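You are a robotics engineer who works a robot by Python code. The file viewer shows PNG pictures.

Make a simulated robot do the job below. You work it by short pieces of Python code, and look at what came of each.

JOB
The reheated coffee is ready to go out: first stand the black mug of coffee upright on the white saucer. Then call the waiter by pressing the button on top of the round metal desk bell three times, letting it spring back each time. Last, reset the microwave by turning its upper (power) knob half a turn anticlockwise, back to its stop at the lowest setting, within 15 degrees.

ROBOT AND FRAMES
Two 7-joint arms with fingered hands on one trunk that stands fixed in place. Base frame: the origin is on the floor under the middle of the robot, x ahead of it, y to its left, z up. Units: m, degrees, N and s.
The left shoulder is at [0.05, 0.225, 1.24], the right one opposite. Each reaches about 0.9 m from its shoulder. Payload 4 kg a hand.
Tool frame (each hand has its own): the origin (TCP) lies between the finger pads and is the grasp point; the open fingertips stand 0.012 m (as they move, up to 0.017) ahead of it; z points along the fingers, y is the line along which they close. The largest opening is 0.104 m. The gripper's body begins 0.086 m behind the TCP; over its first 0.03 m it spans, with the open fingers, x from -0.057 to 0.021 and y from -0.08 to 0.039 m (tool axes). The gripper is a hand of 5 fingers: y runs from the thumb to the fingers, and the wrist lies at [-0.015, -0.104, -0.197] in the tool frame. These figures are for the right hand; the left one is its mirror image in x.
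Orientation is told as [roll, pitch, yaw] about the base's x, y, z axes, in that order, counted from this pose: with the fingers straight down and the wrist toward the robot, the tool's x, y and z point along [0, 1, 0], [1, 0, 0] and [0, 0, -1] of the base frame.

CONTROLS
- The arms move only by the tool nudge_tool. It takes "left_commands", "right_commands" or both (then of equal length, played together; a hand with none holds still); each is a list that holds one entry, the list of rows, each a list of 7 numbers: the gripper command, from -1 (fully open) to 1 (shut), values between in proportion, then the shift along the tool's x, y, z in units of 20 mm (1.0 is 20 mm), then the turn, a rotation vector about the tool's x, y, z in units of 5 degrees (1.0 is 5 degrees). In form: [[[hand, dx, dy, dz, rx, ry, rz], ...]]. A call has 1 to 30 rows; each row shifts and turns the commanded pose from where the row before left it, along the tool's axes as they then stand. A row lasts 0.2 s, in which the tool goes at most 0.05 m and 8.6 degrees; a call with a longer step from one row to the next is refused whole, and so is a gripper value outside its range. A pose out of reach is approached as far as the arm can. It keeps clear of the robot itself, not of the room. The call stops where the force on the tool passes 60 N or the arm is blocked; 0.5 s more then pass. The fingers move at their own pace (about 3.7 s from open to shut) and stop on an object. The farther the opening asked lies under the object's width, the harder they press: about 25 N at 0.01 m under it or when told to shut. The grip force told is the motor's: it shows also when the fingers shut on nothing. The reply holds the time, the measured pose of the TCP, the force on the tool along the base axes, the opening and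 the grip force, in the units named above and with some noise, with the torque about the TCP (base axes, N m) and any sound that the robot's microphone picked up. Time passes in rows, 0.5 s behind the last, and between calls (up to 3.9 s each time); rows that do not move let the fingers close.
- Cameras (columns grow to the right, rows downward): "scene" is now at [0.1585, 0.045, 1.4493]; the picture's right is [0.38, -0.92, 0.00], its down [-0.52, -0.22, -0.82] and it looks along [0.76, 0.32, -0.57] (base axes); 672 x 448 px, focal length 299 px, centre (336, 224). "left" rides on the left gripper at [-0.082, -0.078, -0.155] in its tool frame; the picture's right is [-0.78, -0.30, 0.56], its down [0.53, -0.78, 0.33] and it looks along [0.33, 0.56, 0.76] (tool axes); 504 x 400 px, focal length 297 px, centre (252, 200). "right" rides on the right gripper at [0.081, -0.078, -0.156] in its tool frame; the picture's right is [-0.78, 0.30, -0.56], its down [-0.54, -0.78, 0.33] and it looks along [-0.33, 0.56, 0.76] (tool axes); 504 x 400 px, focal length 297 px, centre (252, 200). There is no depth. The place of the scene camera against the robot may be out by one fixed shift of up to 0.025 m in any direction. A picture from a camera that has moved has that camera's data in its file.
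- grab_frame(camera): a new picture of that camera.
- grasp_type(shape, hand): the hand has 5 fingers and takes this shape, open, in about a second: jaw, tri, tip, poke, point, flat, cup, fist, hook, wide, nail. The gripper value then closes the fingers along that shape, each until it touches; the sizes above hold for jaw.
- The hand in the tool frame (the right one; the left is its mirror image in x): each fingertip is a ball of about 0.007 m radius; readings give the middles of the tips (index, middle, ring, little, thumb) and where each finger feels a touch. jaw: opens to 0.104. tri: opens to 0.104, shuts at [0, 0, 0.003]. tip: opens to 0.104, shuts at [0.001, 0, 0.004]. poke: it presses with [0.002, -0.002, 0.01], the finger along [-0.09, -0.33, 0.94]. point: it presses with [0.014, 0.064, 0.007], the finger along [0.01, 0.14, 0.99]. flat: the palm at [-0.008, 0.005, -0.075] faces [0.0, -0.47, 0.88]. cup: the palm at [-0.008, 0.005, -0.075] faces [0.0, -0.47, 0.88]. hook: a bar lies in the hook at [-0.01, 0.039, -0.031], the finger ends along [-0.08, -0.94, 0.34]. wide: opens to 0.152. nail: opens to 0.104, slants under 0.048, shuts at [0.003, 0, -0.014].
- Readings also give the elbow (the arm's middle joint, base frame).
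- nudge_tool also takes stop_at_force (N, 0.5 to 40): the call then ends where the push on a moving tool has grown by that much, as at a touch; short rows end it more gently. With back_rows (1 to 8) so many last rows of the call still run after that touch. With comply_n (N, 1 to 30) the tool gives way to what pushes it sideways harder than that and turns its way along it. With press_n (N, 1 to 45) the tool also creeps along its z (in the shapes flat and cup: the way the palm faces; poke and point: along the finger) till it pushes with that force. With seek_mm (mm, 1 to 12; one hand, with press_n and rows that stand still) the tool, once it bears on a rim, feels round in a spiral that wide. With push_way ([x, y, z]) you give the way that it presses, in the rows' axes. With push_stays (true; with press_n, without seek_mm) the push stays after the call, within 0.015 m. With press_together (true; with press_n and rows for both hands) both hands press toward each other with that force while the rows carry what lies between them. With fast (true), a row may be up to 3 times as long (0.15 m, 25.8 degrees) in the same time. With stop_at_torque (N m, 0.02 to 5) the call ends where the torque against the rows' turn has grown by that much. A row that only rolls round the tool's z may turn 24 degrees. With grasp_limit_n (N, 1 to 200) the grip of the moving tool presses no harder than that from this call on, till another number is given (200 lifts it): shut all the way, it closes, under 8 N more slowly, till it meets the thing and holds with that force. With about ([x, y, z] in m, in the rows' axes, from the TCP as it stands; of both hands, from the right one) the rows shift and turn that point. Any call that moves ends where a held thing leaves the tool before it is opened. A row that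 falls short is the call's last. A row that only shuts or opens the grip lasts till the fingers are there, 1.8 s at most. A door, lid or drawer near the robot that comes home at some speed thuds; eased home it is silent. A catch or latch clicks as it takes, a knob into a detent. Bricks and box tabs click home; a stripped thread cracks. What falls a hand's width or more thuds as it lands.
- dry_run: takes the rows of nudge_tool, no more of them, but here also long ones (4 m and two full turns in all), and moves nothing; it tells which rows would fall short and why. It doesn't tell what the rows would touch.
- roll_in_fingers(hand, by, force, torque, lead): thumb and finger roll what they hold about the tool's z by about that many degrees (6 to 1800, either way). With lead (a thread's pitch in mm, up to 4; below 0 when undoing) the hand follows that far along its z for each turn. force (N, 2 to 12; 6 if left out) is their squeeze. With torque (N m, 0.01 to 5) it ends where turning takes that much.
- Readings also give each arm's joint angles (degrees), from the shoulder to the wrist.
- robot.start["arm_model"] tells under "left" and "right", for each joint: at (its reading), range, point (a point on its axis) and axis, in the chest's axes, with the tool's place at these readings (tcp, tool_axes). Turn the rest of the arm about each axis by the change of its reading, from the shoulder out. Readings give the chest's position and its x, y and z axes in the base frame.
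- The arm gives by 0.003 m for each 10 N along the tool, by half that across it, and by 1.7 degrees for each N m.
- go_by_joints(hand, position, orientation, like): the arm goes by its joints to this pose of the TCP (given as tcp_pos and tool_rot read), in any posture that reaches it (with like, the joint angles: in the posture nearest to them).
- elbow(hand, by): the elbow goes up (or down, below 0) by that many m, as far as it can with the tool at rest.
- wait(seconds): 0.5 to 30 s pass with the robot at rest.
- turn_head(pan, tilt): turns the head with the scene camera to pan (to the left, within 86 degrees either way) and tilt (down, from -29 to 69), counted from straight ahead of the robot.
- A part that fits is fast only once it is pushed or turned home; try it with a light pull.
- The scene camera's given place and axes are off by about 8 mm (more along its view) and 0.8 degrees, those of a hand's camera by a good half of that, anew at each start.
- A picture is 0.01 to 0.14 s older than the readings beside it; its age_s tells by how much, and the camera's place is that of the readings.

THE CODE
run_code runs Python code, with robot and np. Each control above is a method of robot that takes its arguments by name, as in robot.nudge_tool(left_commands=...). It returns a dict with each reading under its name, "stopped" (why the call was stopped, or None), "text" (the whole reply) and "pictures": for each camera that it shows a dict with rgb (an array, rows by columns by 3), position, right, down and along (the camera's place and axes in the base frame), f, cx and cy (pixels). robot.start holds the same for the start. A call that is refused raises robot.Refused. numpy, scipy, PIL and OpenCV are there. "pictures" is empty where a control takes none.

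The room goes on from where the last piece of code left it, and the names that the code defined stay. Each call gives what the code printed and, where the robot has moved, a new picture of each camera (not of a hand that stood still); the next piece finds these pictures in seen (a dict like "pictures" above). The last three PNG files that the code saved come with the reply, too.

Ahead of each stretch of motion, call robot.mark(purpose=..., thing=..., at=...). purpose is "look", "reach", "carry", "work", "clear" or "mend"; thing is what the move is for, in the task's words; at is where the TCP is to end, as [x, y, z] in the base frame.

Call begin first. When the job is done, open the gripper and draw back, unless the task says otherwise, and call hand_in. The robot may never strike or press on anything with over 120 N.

Request:
begin()

```text
The code runs in /workdir/runs/start0.
time: 0.0
left_tcp_pos: [0.3823, 0.5084, 1.2871]
left_tool_rot: [0.0, 0.1, 27.2]
left_wrist_force: [-1.1, 0.5, -0.2]
left_wrist_torque: [0.05, -0.02, 0.0]
left_opening: 0.1033
left_gripper_force: 0.1
left_shape: jaw
left_fingertips: [[-0.0058, 0.0586, 0.0031], [0.0107, 0.0589, 0.0036], [0.0286, 0.0602, -0.0003], [0.0425, 0.0579, -0.0189], [-0.0004, -0.0589, 0.0025]]
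left_joint angles: [16.8, 91.1, 28.9, 110.7, 79.8, -106.2, 40.4]
left_elbow: [0.0607, 0.5728, 1.2636]
right_tcp_pos: [0.4615, -0.0001, 1.3065]
right_tool_rot: [-0.1, 0.0, 27.2]
right_wrist_force: [0.0, 0.1, 0.2]
right_wrist_torque: [-0.03, 0.0, 0.03]
right_opening: 0.104
right_gripper_force: 0.0
right_shape: jaw
right_fingertips: [[0.0064, 0.0586, 0.0023], [-0.011, 0.0589, 0.0042], [-0.0279, 0.0589, 0.0009], [-0.043, 0.057, -0.0191], [-0.0004, -0.0584, 0.0021]]
right_joint angles: [117.5, 27.5, -76.0, 104.1, 91.1, -86.6, 53.6]
right_elbow: [0.3314, -0.3703, 1.3923]
chest position: [-0.0006, -0.0002, 1.241]
chest axes: [[1.0, 0.0, 0.0], [0.0, 1.0, 0.0], [0.0, 0.0, 1.0]]
head pan, tilt: [22.5, 34.6]
at 0 s; pictures: scene, right, left
```

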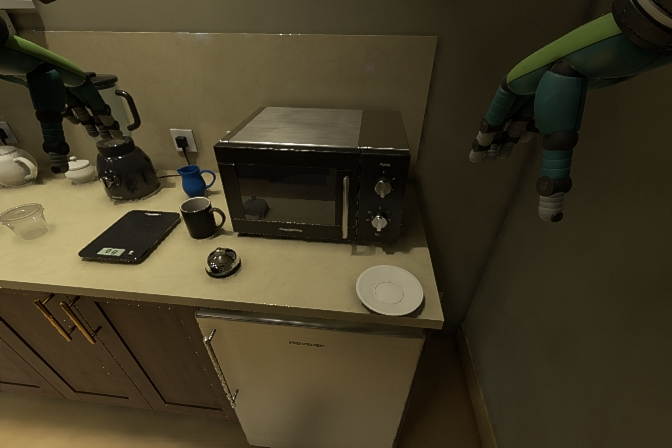

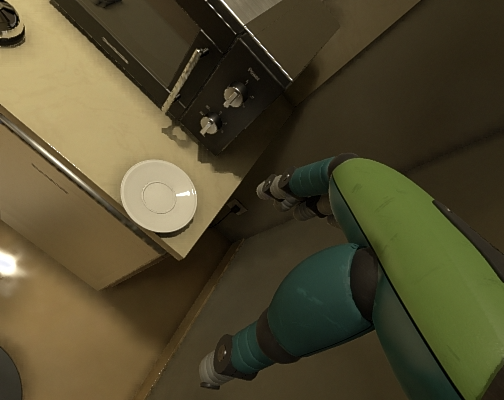

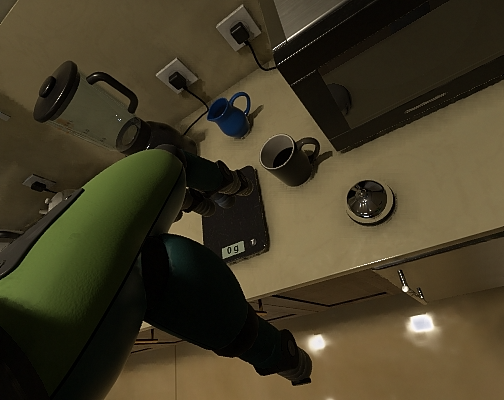

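```python
import numpy as np, json
from PIL import Image
s=robot.start
for k,v in s.items():
    if k not in('pictures','text'): print(k, v)
for k,p in s['pictures'].items():
    print(k,{a:b for a,b in p.items() if a!='rgb'})
def up(p,name,box=None,sc=3,gain=1.0):
    im=Image.fromarray(np.clip(255*(np.asarray(p['rgb'])/255.)**(1/gain),0,255).astype(np.uint8))
    if box: im=im.crop(box)
    im=im.resize((int(im.width*sc),int(im.height*sc)),Image.BICUBIC); im.save(name)
P0=s['pictures']
up(P0['scene'],'a.png',(140,90,460,340),4,1.4)
up(P0['right'],'b.png',(0,0,320,280),4,1.4)
up(P0['left'],'c.png',(184,40,504,300),4,1.4)
```

```text
stopped None
time 0.0
left_tcp_pos [0.3823, 0.5084, 1.2871]
left_tool_rot [0.0, 0.1, 27.2]
left_wrist_force [-1.1, 0.5, -0.2]
left_wrist_torque [0.05, -0.02, 0.0]
left_opening 0.1033
left_gripper_force 0.1
left_shape jaw
left_fingertips [[-0.0058, 0.0586, 0.0031], [0.0107, 0.0589, 0.0036], [0.0286, 0.0602, -0.0003], [0.0425, 0.0579, -0.0189], [-0.0004, -0.0589, 0.0025]]
left_joint angles [16.8, 91.1, 28.9, 110.7, 79.8, -106.2, 40.4]
left_elbow [0.0607, 0.5728, 1.2636]
right_tcp_pos [0.4615, -0.0001, 1.3065]
right_tool_rot [-0.1, 0.0, 27.2]
right_wrist_force [0.0, 0.1, 0.2]
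right_wrist_torque [-0.03, 0.0, 0.03]
right_opening 0.104
right_gripper_force 0.0
right_shape jaw
right_fingertips [[0.0064, 0.0586, 0.0023], [-0.011, 0.0589, 0.0042], [-0.0279, 0.0589, 0.0009], [-0.043, 0.057, -0.0191], [-0.0004, -0.0584, 0.0021]]
right_joint angles [117.5, 27.5, -76.0, 104.1, 91.1, -86.6, 53.6]
right_elbow [0.3314, -0.3703, 1.3923]
chest position [-0.0006, -0.0002, 1.241]
chest axes [[1.0, 0.0, 0.0], [0.0, 1.0, 0.0], [0.0, 0.0, 1.0]]
head pan, tilt [22.5, 34.6]
arm_model {'left': {'at': [16.76, 91.06, 28.91, 110.75, 79.75, -106.16, 40.4], 'range': [[-66.0, 170.0], [-23.0, 147.0], [-147.0, 147.0], [2.0, 144.0], [-164.0, 164.0], [-115.0, 115.0], [-172.0, 172.0]], 'point': [[0.05, 0.155, 0.0], [0.05, 0.225, 0.0], [0.0494, 0.33, 0.0019], [0.0621, 0.5748, 0.0205], [0.1362, 0.5551, 0.0959], [0.2833, 0.4737, 0.2445], [0.3127, 0.4889, 0.2006]], 'axis': [[0.0, -1.0, 0.0], [0.9575, 0.0, 0.2884], [0.0053, -0.9998, -0.0177], [0.7152, 0.0162, -0.6987], [-0.6554, 0.3626, -0.6625], [-0.1115, -0.9141, -0.3899], [-0.5351, -0.2754, 0.7987]], 'slides': [False, False, False, False, False, False, False], 'tcp': [0.383, 0.5082, 0.0473], 'tool_axes': [[-0.4578, 0.889, -0.0001], [0.889, 0.4578, 0.0], [0.0, -0.0001, -1.0]]}, 'right': {'at': [117.52, 27.46, -75.97, 104.07, 91.13, -86.61, 53.59], 'range': [[-66.0, 170.0], [-23.0, 147.0], [-147.0, 147.0], [2.0, 144.0], [-164.0, 164.0], [-115.0, 115.0], [-172.0, 172.0]], 'point': [[0.05, -0.155, 0.0], [0.05, -0.225, 0.0], [0.1326, -0.2734, 0.043], [0.3311, -0.3692, 0.1519], [0.3567, -0.2739, 0.1946], [0.3758, -0.0614, 0.264], [0.4052, -0.0462, 0.2201]], 'axis': [[0.0, -1.0, 0.0], [0.462, 0.0, -0.8869], [0.7869, -0.4611, 0.41], [-0.5474, -0.2151, 0.8087], [0.0849, 0.9471, 0.3094], [0.8432, -0.2338, 0.4842], [0.535, 0.2755, -0.7987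]], 'slides': [False, False, False, False, False, False, False], 'tcp': [0.4618, -0.0002, 0.0668], 'tool_axes': [[-0.4576, 0.8892, 0.0001], [0.8892, 0.4576, -0.0001], [-0.0001, 0.0001, -1.0]]}}
scene {'position': array([0.1585, 0.045 , 1.4493]), 'right': array([ 0.3831, -0.9237,  0.    ]), 'down': array([-0.5245, -0.2175, -0.8231]), 'along': array([ 0.7604,  0.3153, -0.5678]), 'f': 299.4, 'cx': 336.0, 'cy': 224.0, 'age_s': 0.031}
right {'position': array([0.3554, 0.0368, 1.4636]), 'right': array([ 0.6185, -0.5551,  0.5562]), 'down': array([-0.4467, -0.8307, -0.3323]), 'along': array([ 0.6465, -0.0429, -0.7617]), 'f': 296.7, 'cx': 252.0, 'cy': 200.0, 'age_s': 0.042}
left {'position': array([0.3505, 0.3984, 1.4435]), 'right': array([ 0.0937, -0.8262, -0.5556]), 'down': array([-0.9351,  0.1187, -0.3341]), 'along': array([ 0.342 ,  0.5508, -0.7614]), 'f': 296.7, 'cx': 252.0, 'cy': 200.0, 'age_s': 0.031}
at 0 s; pictures: a.png, b.png, c.png
```

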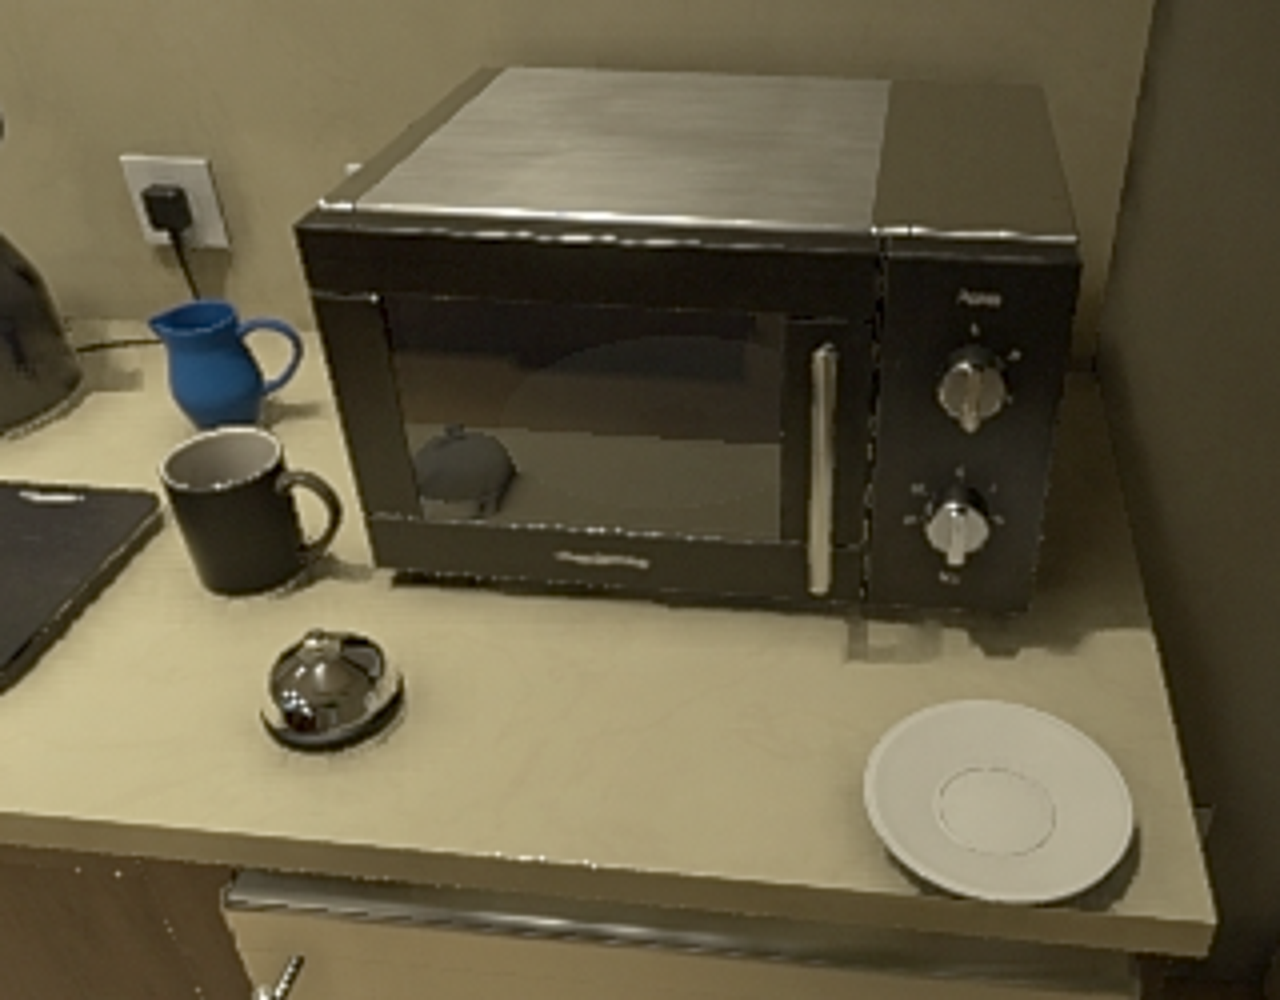

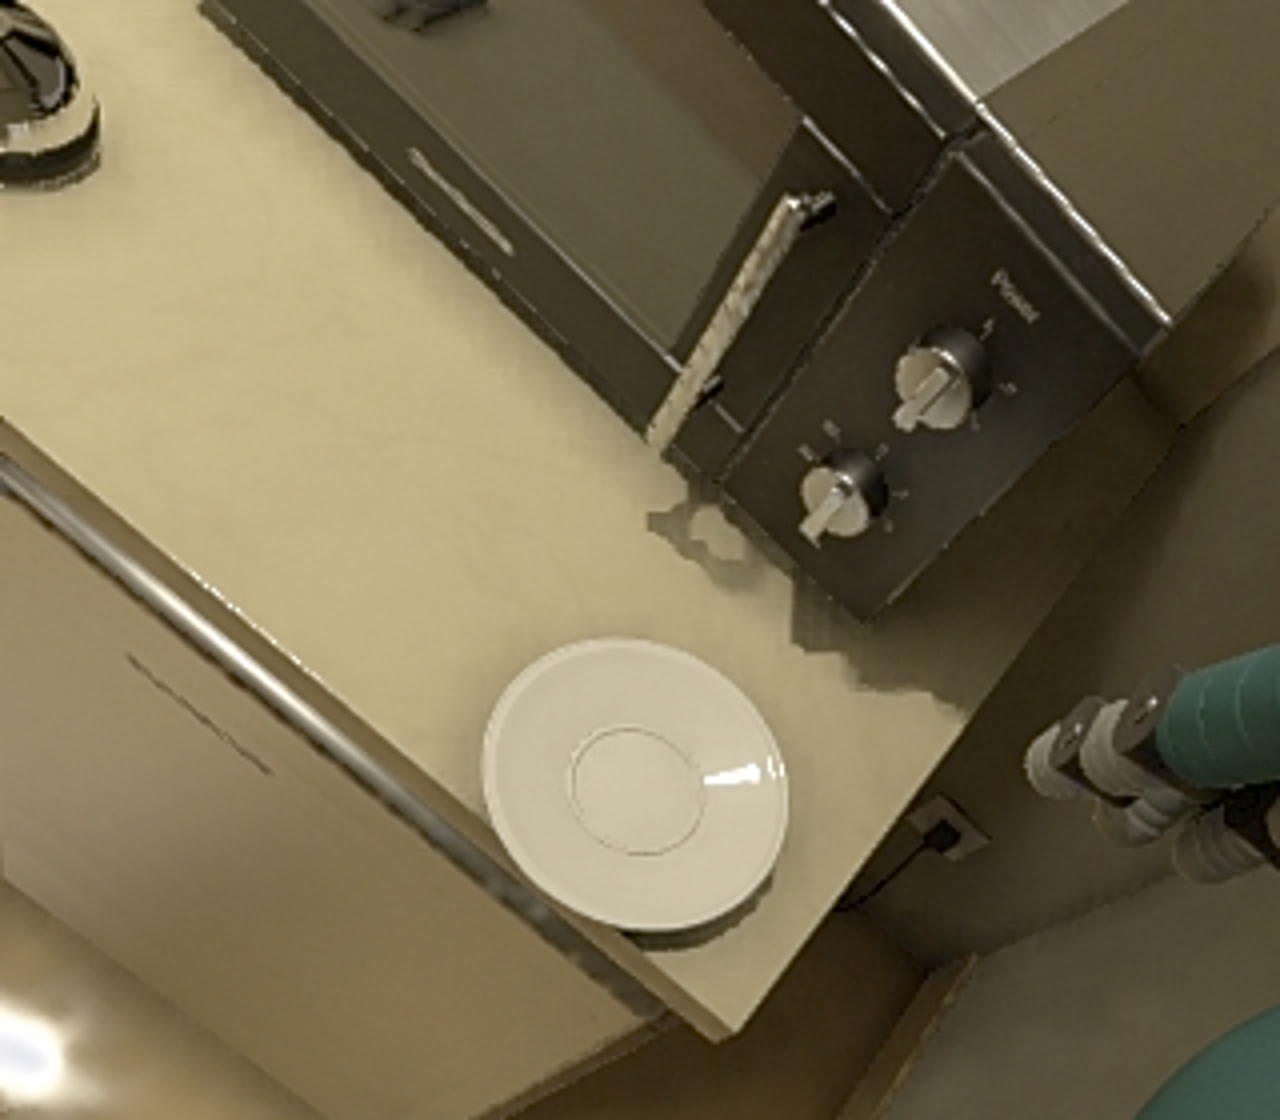

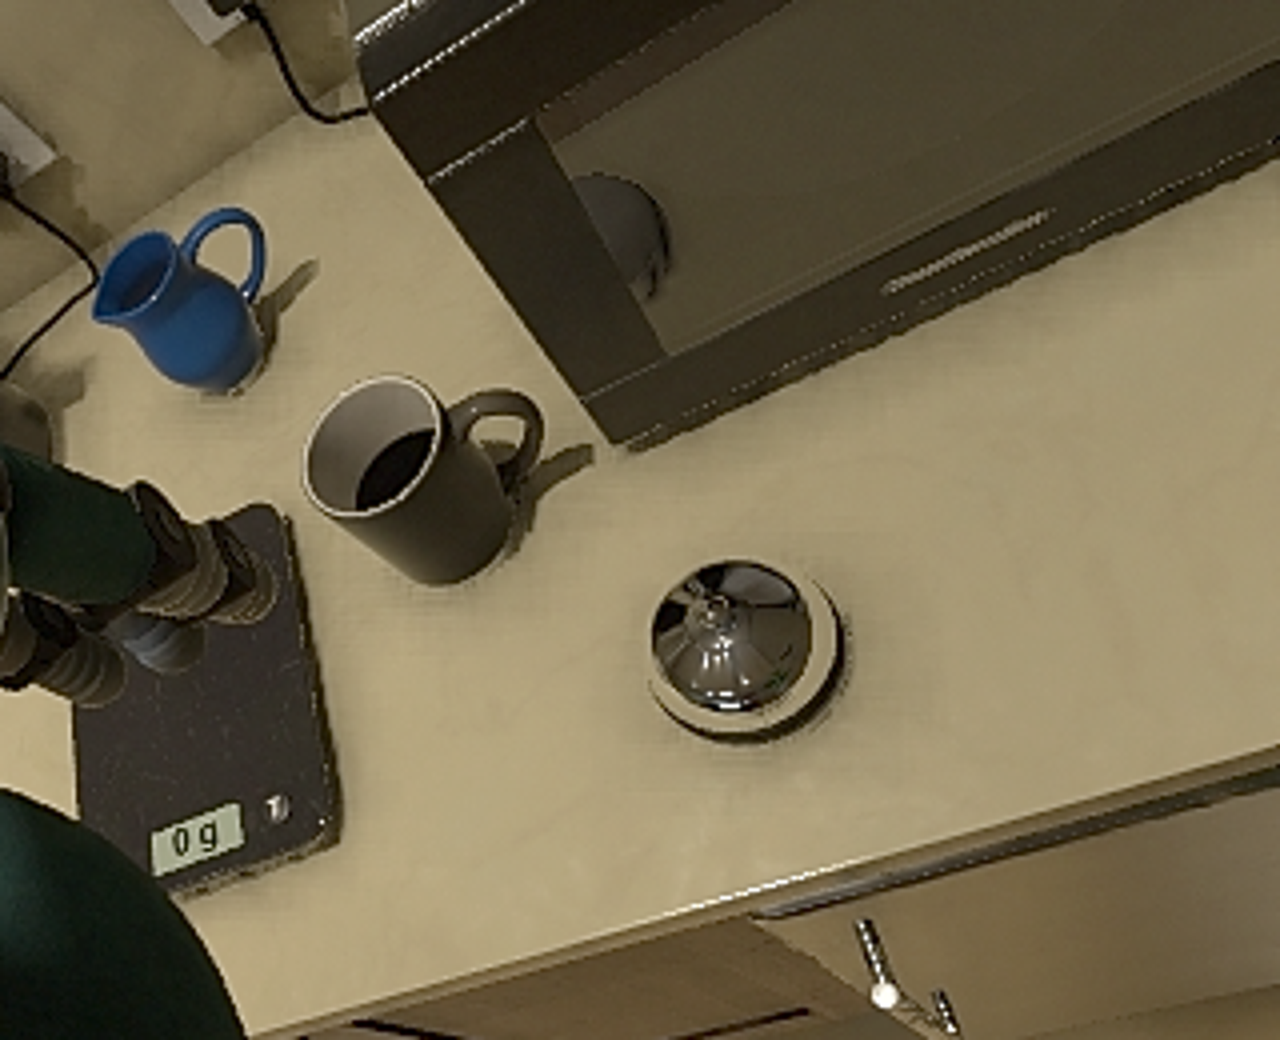

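```python
def ray(p,u,v):
    d=np.array(p['along'])+np.array(p['right'])*(u-p['cx'])/p['f']+np.array(p['down'])*(v-p['cy'])/p['f']
    return np.array(p['position']),d/np.linalg.norm(d)
def tri(*obs):
    A=np.zeros((3,3));b=np.zeros(3);rs=[ray(*o) for o in obs]
    for o,d in rs:
        M=np.eye(3)-np.outer(d,d);A+=M;b+=M@o
    x=np.linalg.solve(A,b)
    return x.round(4),[round(float(np.linalg.norm(np.cross(x-o,d))),4) for o,d in rs]
def onz(p,u,v,z):
    o,d=ray(p,u,v);return (o+d*(z-o[2])/d[2]).round(4)
def proj(p,X):
    d=np.asarray(X)-p['position'];z=d@p['along']
    return np.stack([p['cx']+p['f']*(d@p['right'])/z,p['cy']+p['f']*(d@p['down'])/z],-1)
def avg(cam,n=6):
    fr=[robot.grab_frame(camera=cam) for i in range(n)]
    ps=[f['pictures'][cam] for f in fr]
    p=dict(ps[-1]);p['rgb']=np.mean([np.asarray(q['rgb'],float) for q in ps],0)
    for k in('position','right','down','along'):p[k]=np.mean([q[k] for q in ps],0)
    return p
r=robot.grab_frame(camera='scene');print(r['text'])
S=avg('scene');R=avg('right');L=avg('left')
print(robot.grab_frame(camera='scene').get('time'))
sc=lambda u,v:(S,140+u/4,90+v/4)
rc=lambda u,v:(R,u/4,v/4)
lc=lambda u,v:(L,184+u/4,40+v/4)
print('saucer ctr',tri(sc(996,810),rc(638,790)))
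print('counter corner',tri(sc(1215,922),rc(738,1030)))
print('mw bottom right',tri(sc(1030,608),rc(866,622)))
print('mw bottom left',tri(sc(378,567),rc(200,8),lc(612,444)), tri(rc(200,8),lc(612,444)))
print('mug rim',tri(sc(222,458),lc(374,446)))
print('bell btn',tri(sc(318,640),lc(706,600)))
print('logo',tri(sc(602,559),rc(461,201),lc(968,252)),tri(rc(461,201),lc(968,252)))
print('knob up',tri(sc(972,392),rc(933,388)))
print('knob low',tri(sc(957,528),rc(836,500)))
print('handle top',tri(sc(825,347),rc(793,203)))
print('mw top right',tri(sc(1077,240),rc(1170,322)))
print('0g',tri((S,111,252),lc(197,838)))
up(S,'a.png',(340,140,430,250),10,1.5)
up(R,'b.png',(180,50,280,160),10,1.5)
up(L,'c.png',(245,115,405,235),8,1.5)
```

```text
taken
None
saucer ctr (array([0.5869, 0.1065, 0.9919]), [0.0003, 0.0003])
counter corner (array([ 0.5671, -0.0031,  0.9825]), [0.0007, 0.0007])
mw bottom right (array([0.7203, 0.1223, 1.0197]), [0.001, 0.001])
mw bottom left (array([0.6604, 0.5603, 0.9458]), [0.0178, 0.0162, 0.0114]) (array([0.6779, 0.5831, 0.9   ]), [0.0011, 0.0011])
mug rim (array([0.6197, 0.6324, 1.0543]), [0.0099, 0.0099])
bell btn (array([0.5482, 0.5088, 0.9993]), [0.0082, 0.0082])
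logo (array([0.6964, 0.4051, 0.9777]), [0.0142, 0.0063, 0.0112]) (array([0.7022, 0.4122, 0.9575]), [0.0021, 0.0021])
knob up (array([0.6865, 0.1605, 1.1684]), [0.002, 0.002])
knob low (array([0.6929, 0.163 , 1.082 ]), [0.0016, 0.0016])
handle top (array([0.649 , 0.2239, 1.1966]), [0.0037, 0.0037])
mw top right (array([0.7298, 0.1268, 1.2372]), [0.0014, 0.0014])
0g (array([0.4597, 0.7601, 0.9856]), [0.0047, 0.0047])
at 0 s; pictures: a.png, b.png, c.png
```

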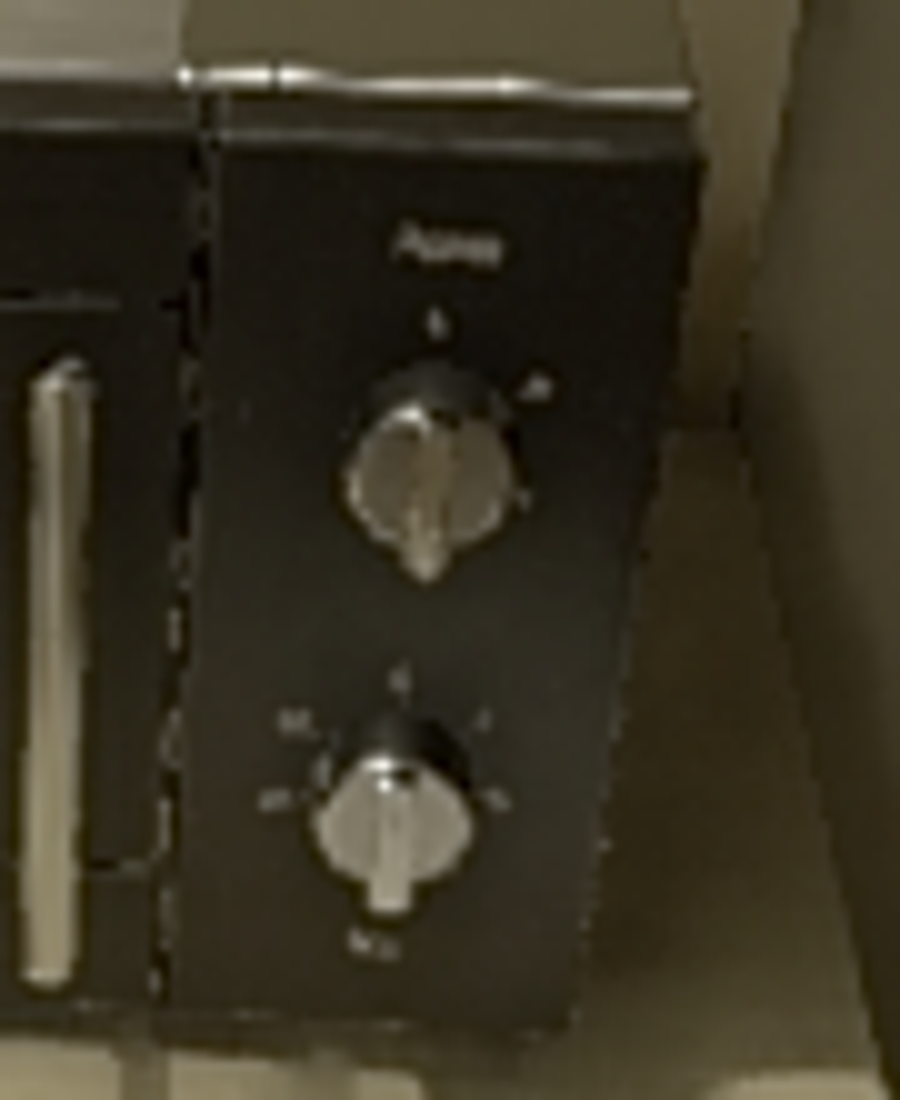

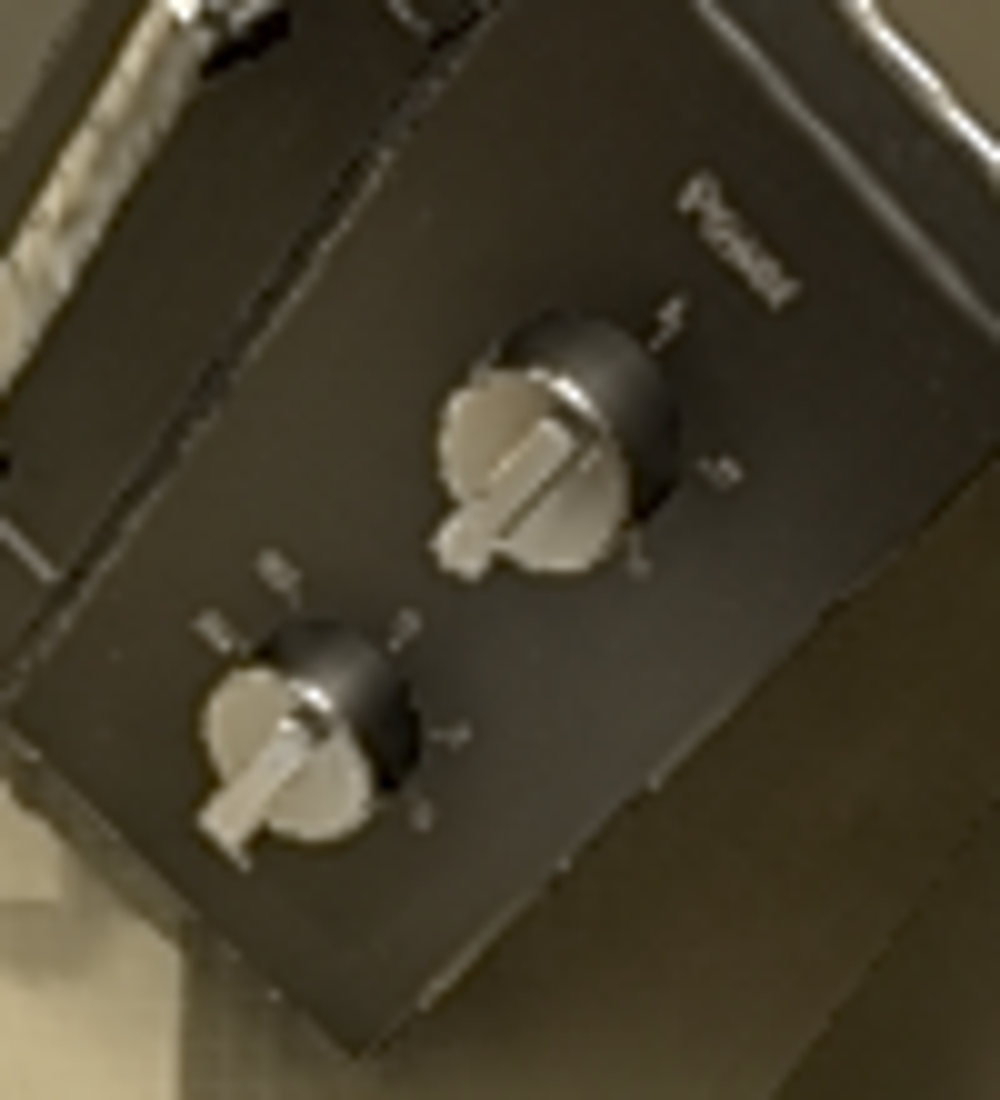

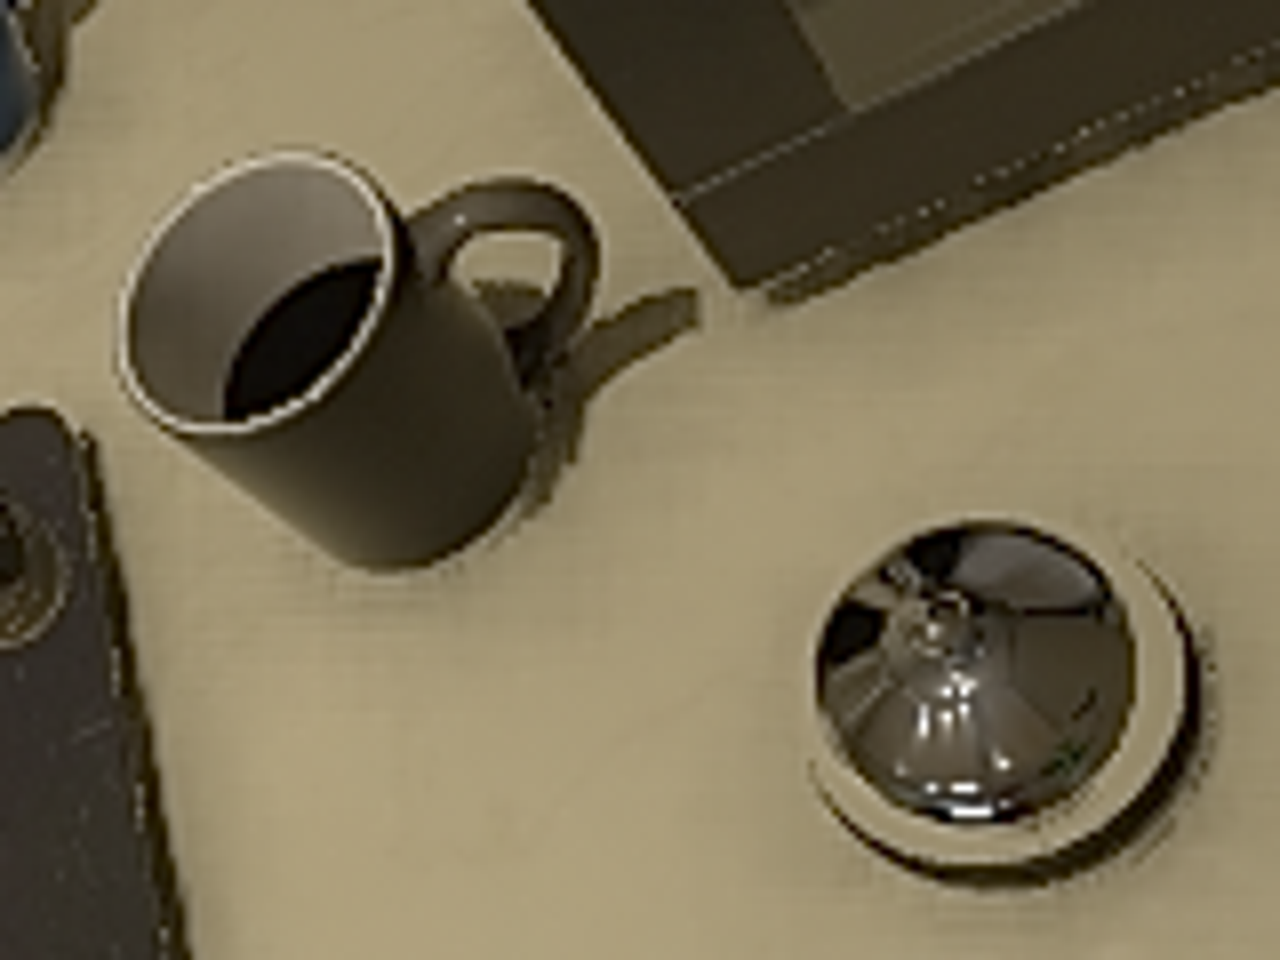

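```python
from scipy.spatial.transform import Rotation as Rot
from PIL import ImageDraw
R0=np.array([[0,1,0],[1,0,0],[0,0,-1.]]).T
def rotm(rpy): return Rot.from_euler('xyz',rpy,degrees=True).as_matrix()@R0
def rpy(M): return Rot.from_matrix(M@R0.T).as_euler('xyz',degrees=True)
def show(p,name,box=None,sc=3,gain=1.4,pts=(),lines=(),grid=10):
    im=Image.fromarray(np.clip(255*(np.asarray(p['rgb'])/255.)**(1/gain),0,255).astype(np.uint8))
    if box is None: box=(0,0,im.width,im.height)
    im=im.crop(box);im=im.resize((int(im.width*sc),int(im.height*sc)),Image.BICUBIC)
    d=ImageDraw.Draw(im)
    T=lambda q:((q[0]-box[0])*sc,(q[1]-box[1])*sc)
    for X in pts:
        x,y=T(proj(p,X));d.ellipse([x-3,y-3,x+3,y+3],outline=(255,0,0))
    for ln in lines:
        d.line([T(q) for q in proj(p,np.array(ln))],fill=(0,255,0),width=1)
    if name: im.save(name)
    return im
tips={}
for h in('left','right'):
    M=rotm(s[h+'_tool_rot']);tips[h]=np.array(s[h+'_tcp_pos'])+np.array(s[h+'_fingertips'])@M.T
print(rotm([0,0,27.2]).T)
a=show(S,None,(450,110,590,240),6,1.8,tips['right']);b=show(S,None,(20,70,140,200),6,1.8,tips['left'])
def cat(ims,name):
    W=sum(i.width for i in ims);H=max(i.height for i in ims);o=Image.new('RGB',(W,H));x=0
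    for i in ims:o.paste(i,(x,0));x+=i.width
    o.save(name)
cat([b,a],'a.png')
show(R,'b.png',(170,140,360,400),4,1.8,tips['right'])
show(L,'c.png',(160,140,340,400),4,1.8,tips['left'])
print(proj(S,tips['right']),proj(S,tips['left']),proj(R,tips['right']),proj(L,tips['left']))
```

```text
[[-0.45709793  0.88941637  0.        ]
 [ 0.88941637  0.45709793  0.        ]
 [ 0.          0.         -1.        ]]
[[462.76376922 169.91801941]
 [476.7355895  170.78577464]
 [491.53020642 167.63890004]
 [510.56286872 151.28940721]
 [530.64539986 227.80362724]] [[113.21264365 148.63310983]
 [102.1672136  149.19590104]
 [ 89.17500655 146.76233696]
 [ 72.47172676 135.37079281]
 [ 56.76121617 183.09969399]] [[265.15396128 182.99772569]
 [280.97575144 196.08197018]
 [299.69082072 206.2485295 ]
 [331.99375665 210.42455145]
 [215.76479038 352.42225413]] [[236.12896642 184.07748855]
 [220.21672198 195.77359299]
 [199.78784341 205.02232639]
 [169.96394639 209.2055045 ]
 [285.43499332 352.46271306]]
at 0 s; pictures: a.png, b.png, c.png
```

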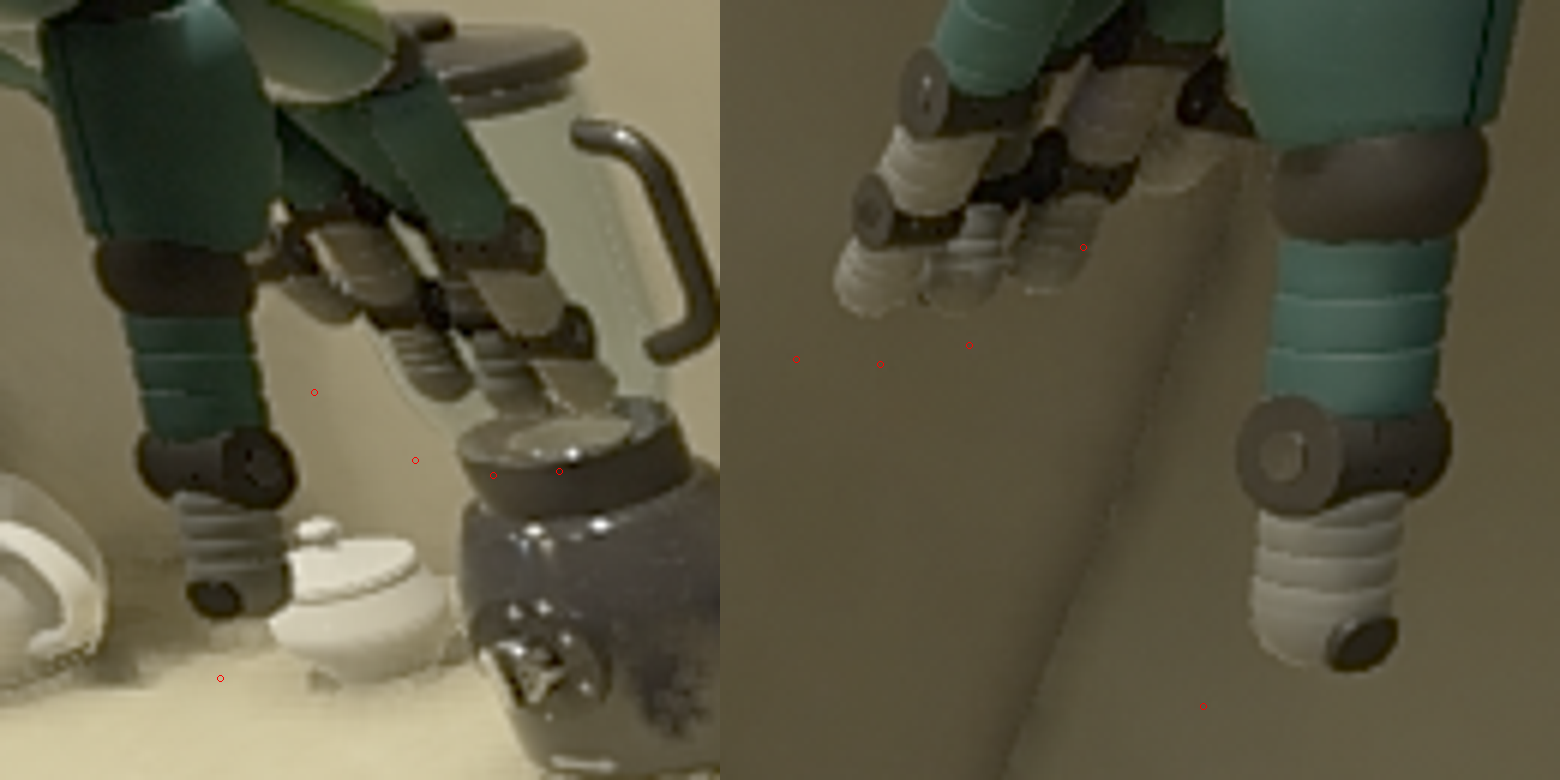

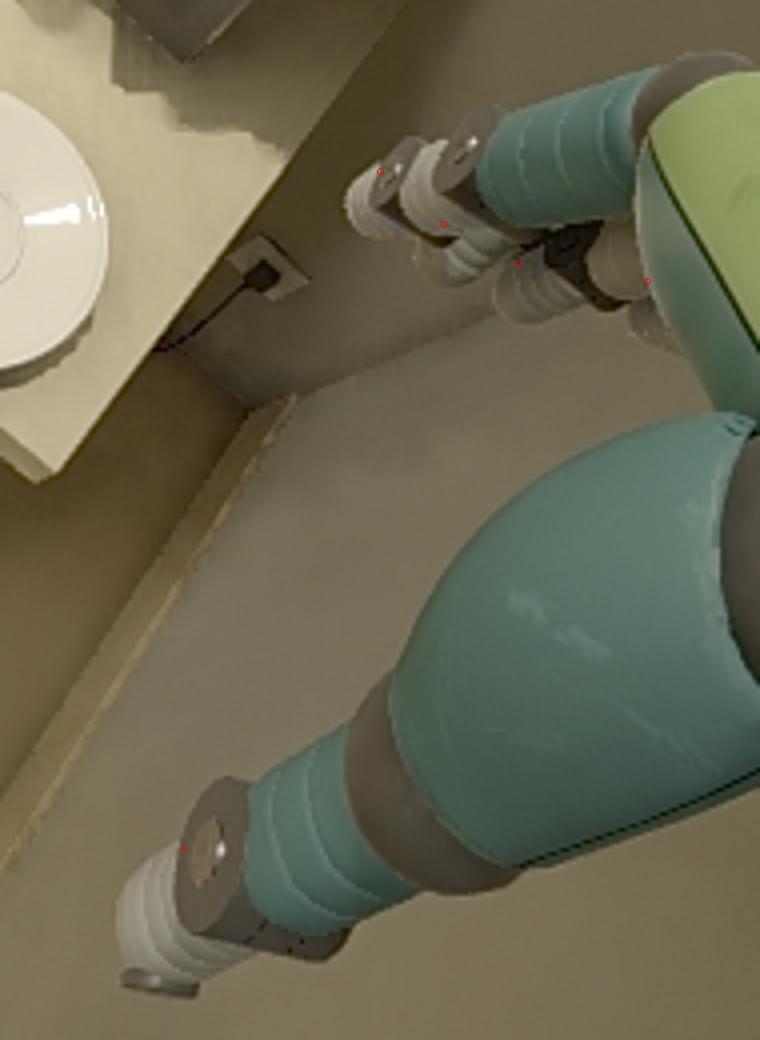

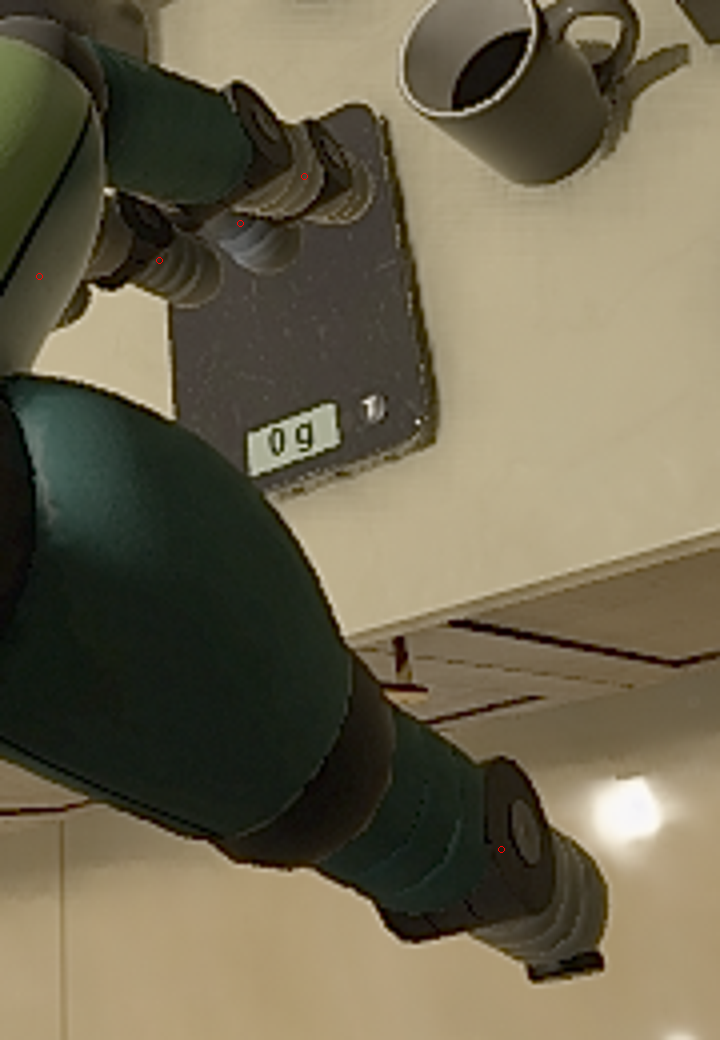

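```python
show(S,'a.png',(70,120,270,280),7,1.7)
show(L,'b.png',(150,0,504,320),4,1.7)
show(R,'c.png',(0,0,200,200),7,1.7)
```

```text
at 0 s; pictures: a.png, b.png, c.png
```

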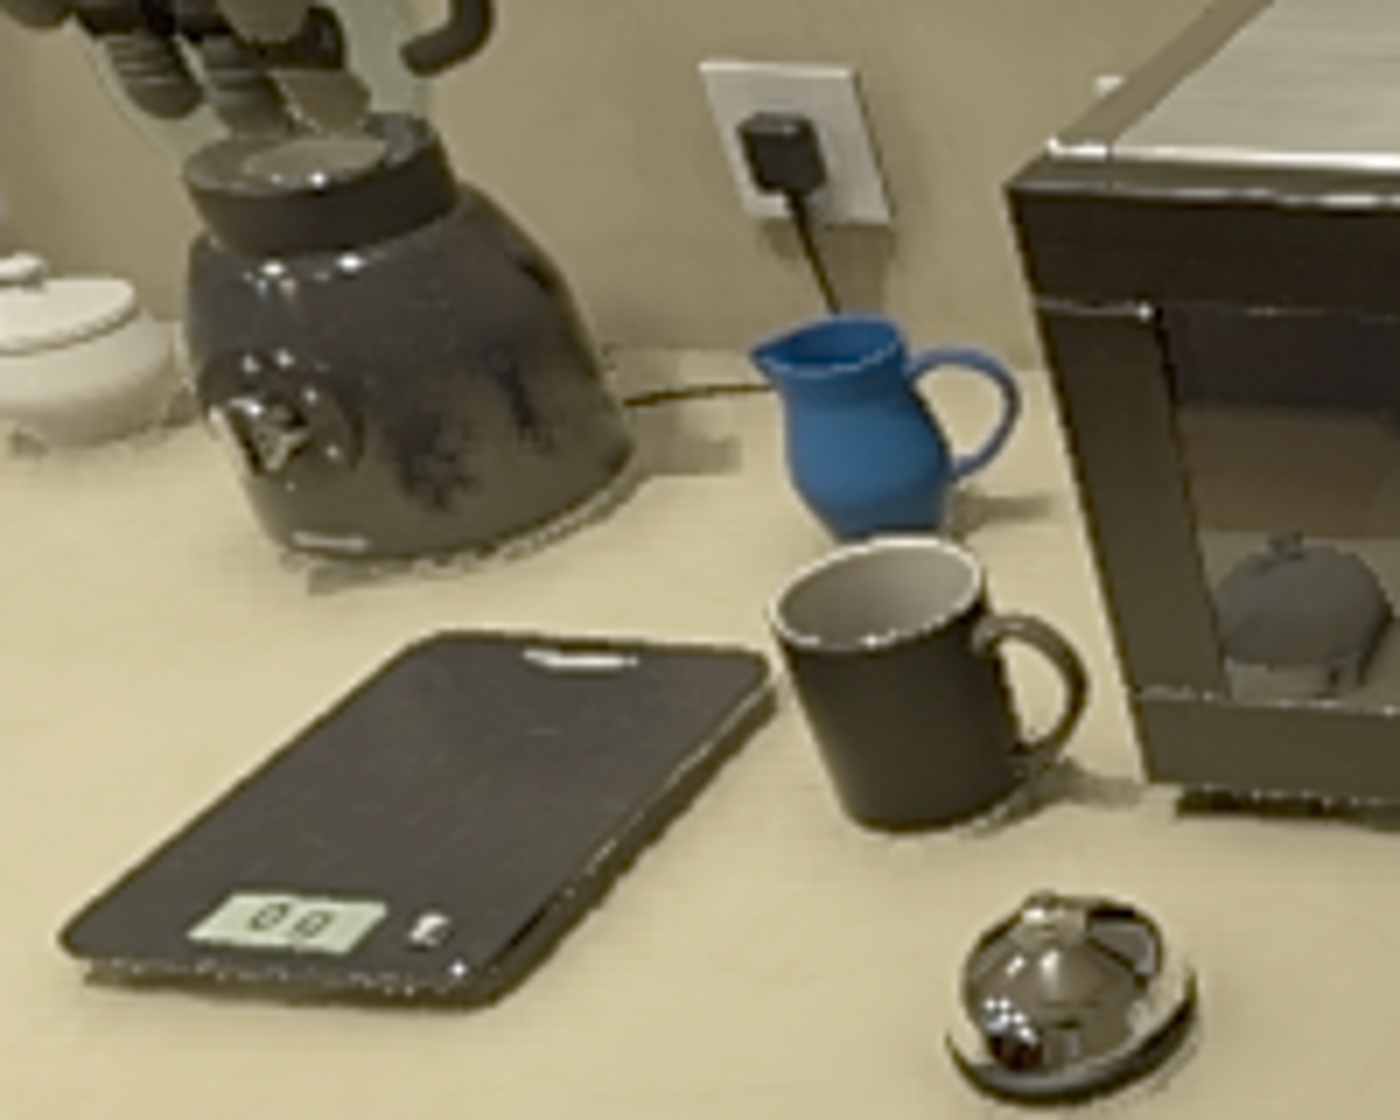

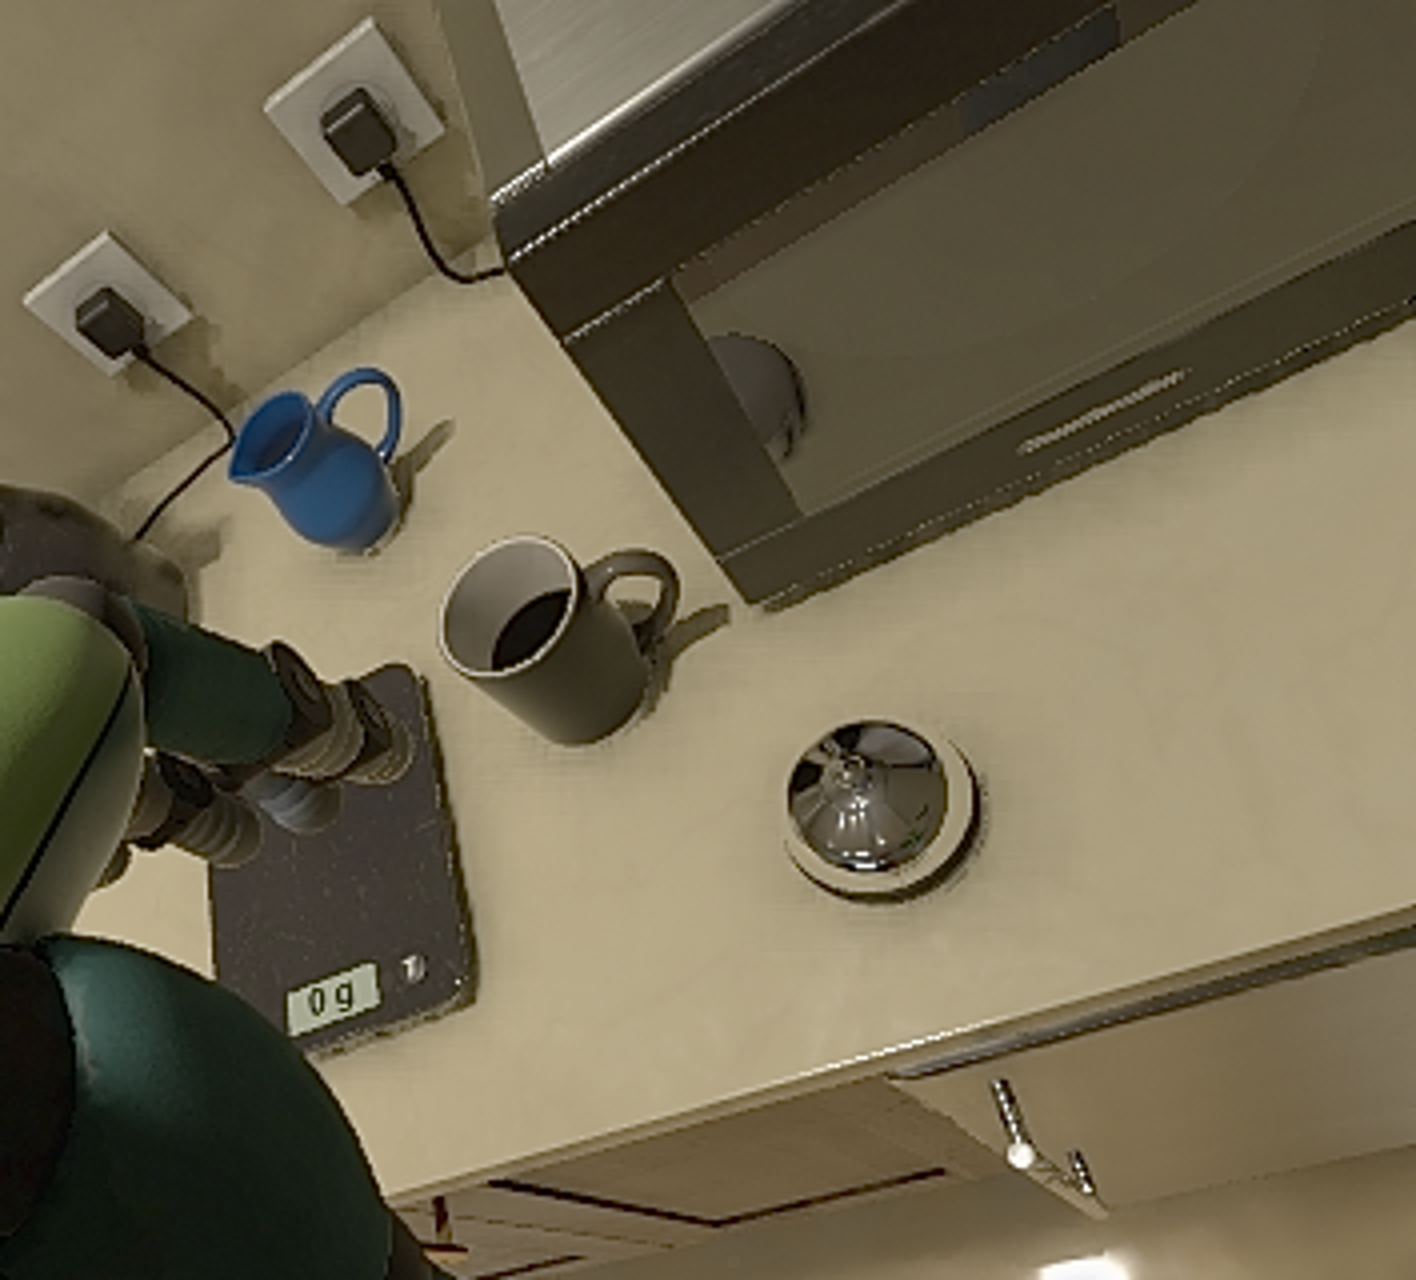

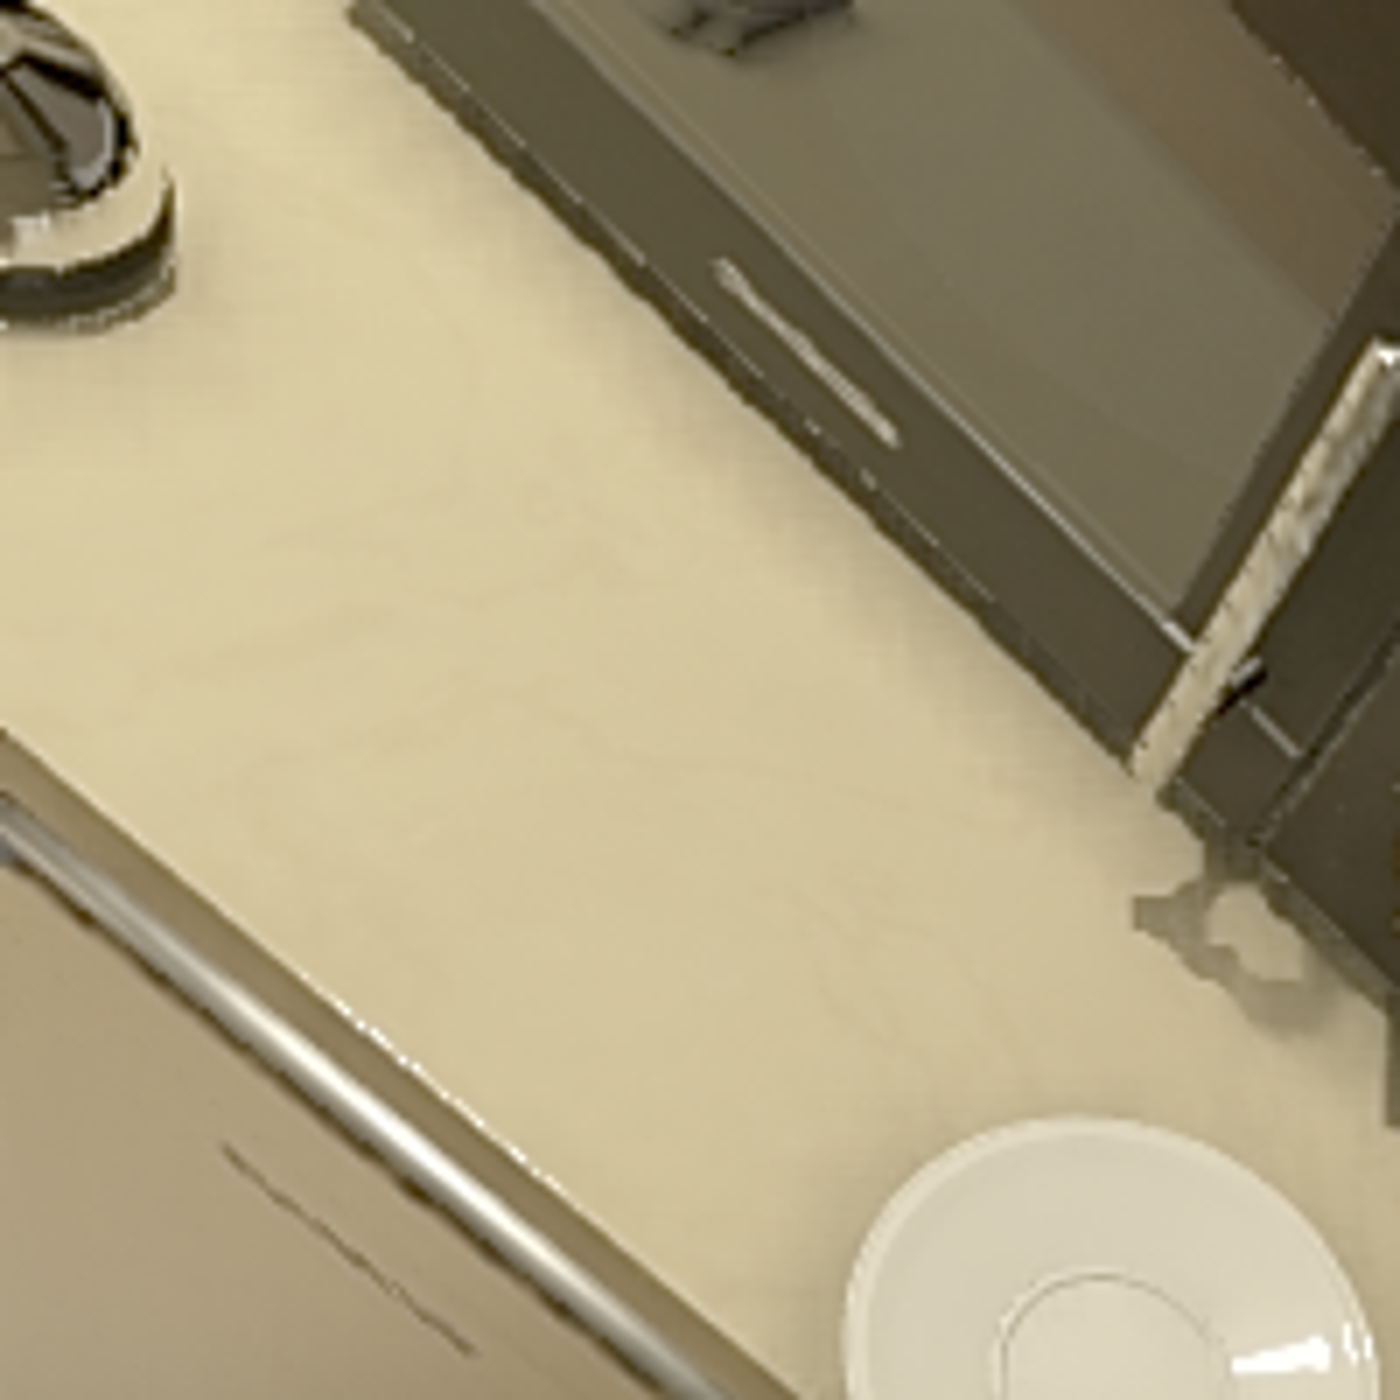

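```python
show(S,'a.png',(200,95,450,265),6,1.7)
show(S,'b.png',(180,250,460,448),5,1.7)
show(R,'c.png',(140,0,340,180),7,1.7)
```

```text
at 0 s; pictures: a.png, b.png, c.png
```

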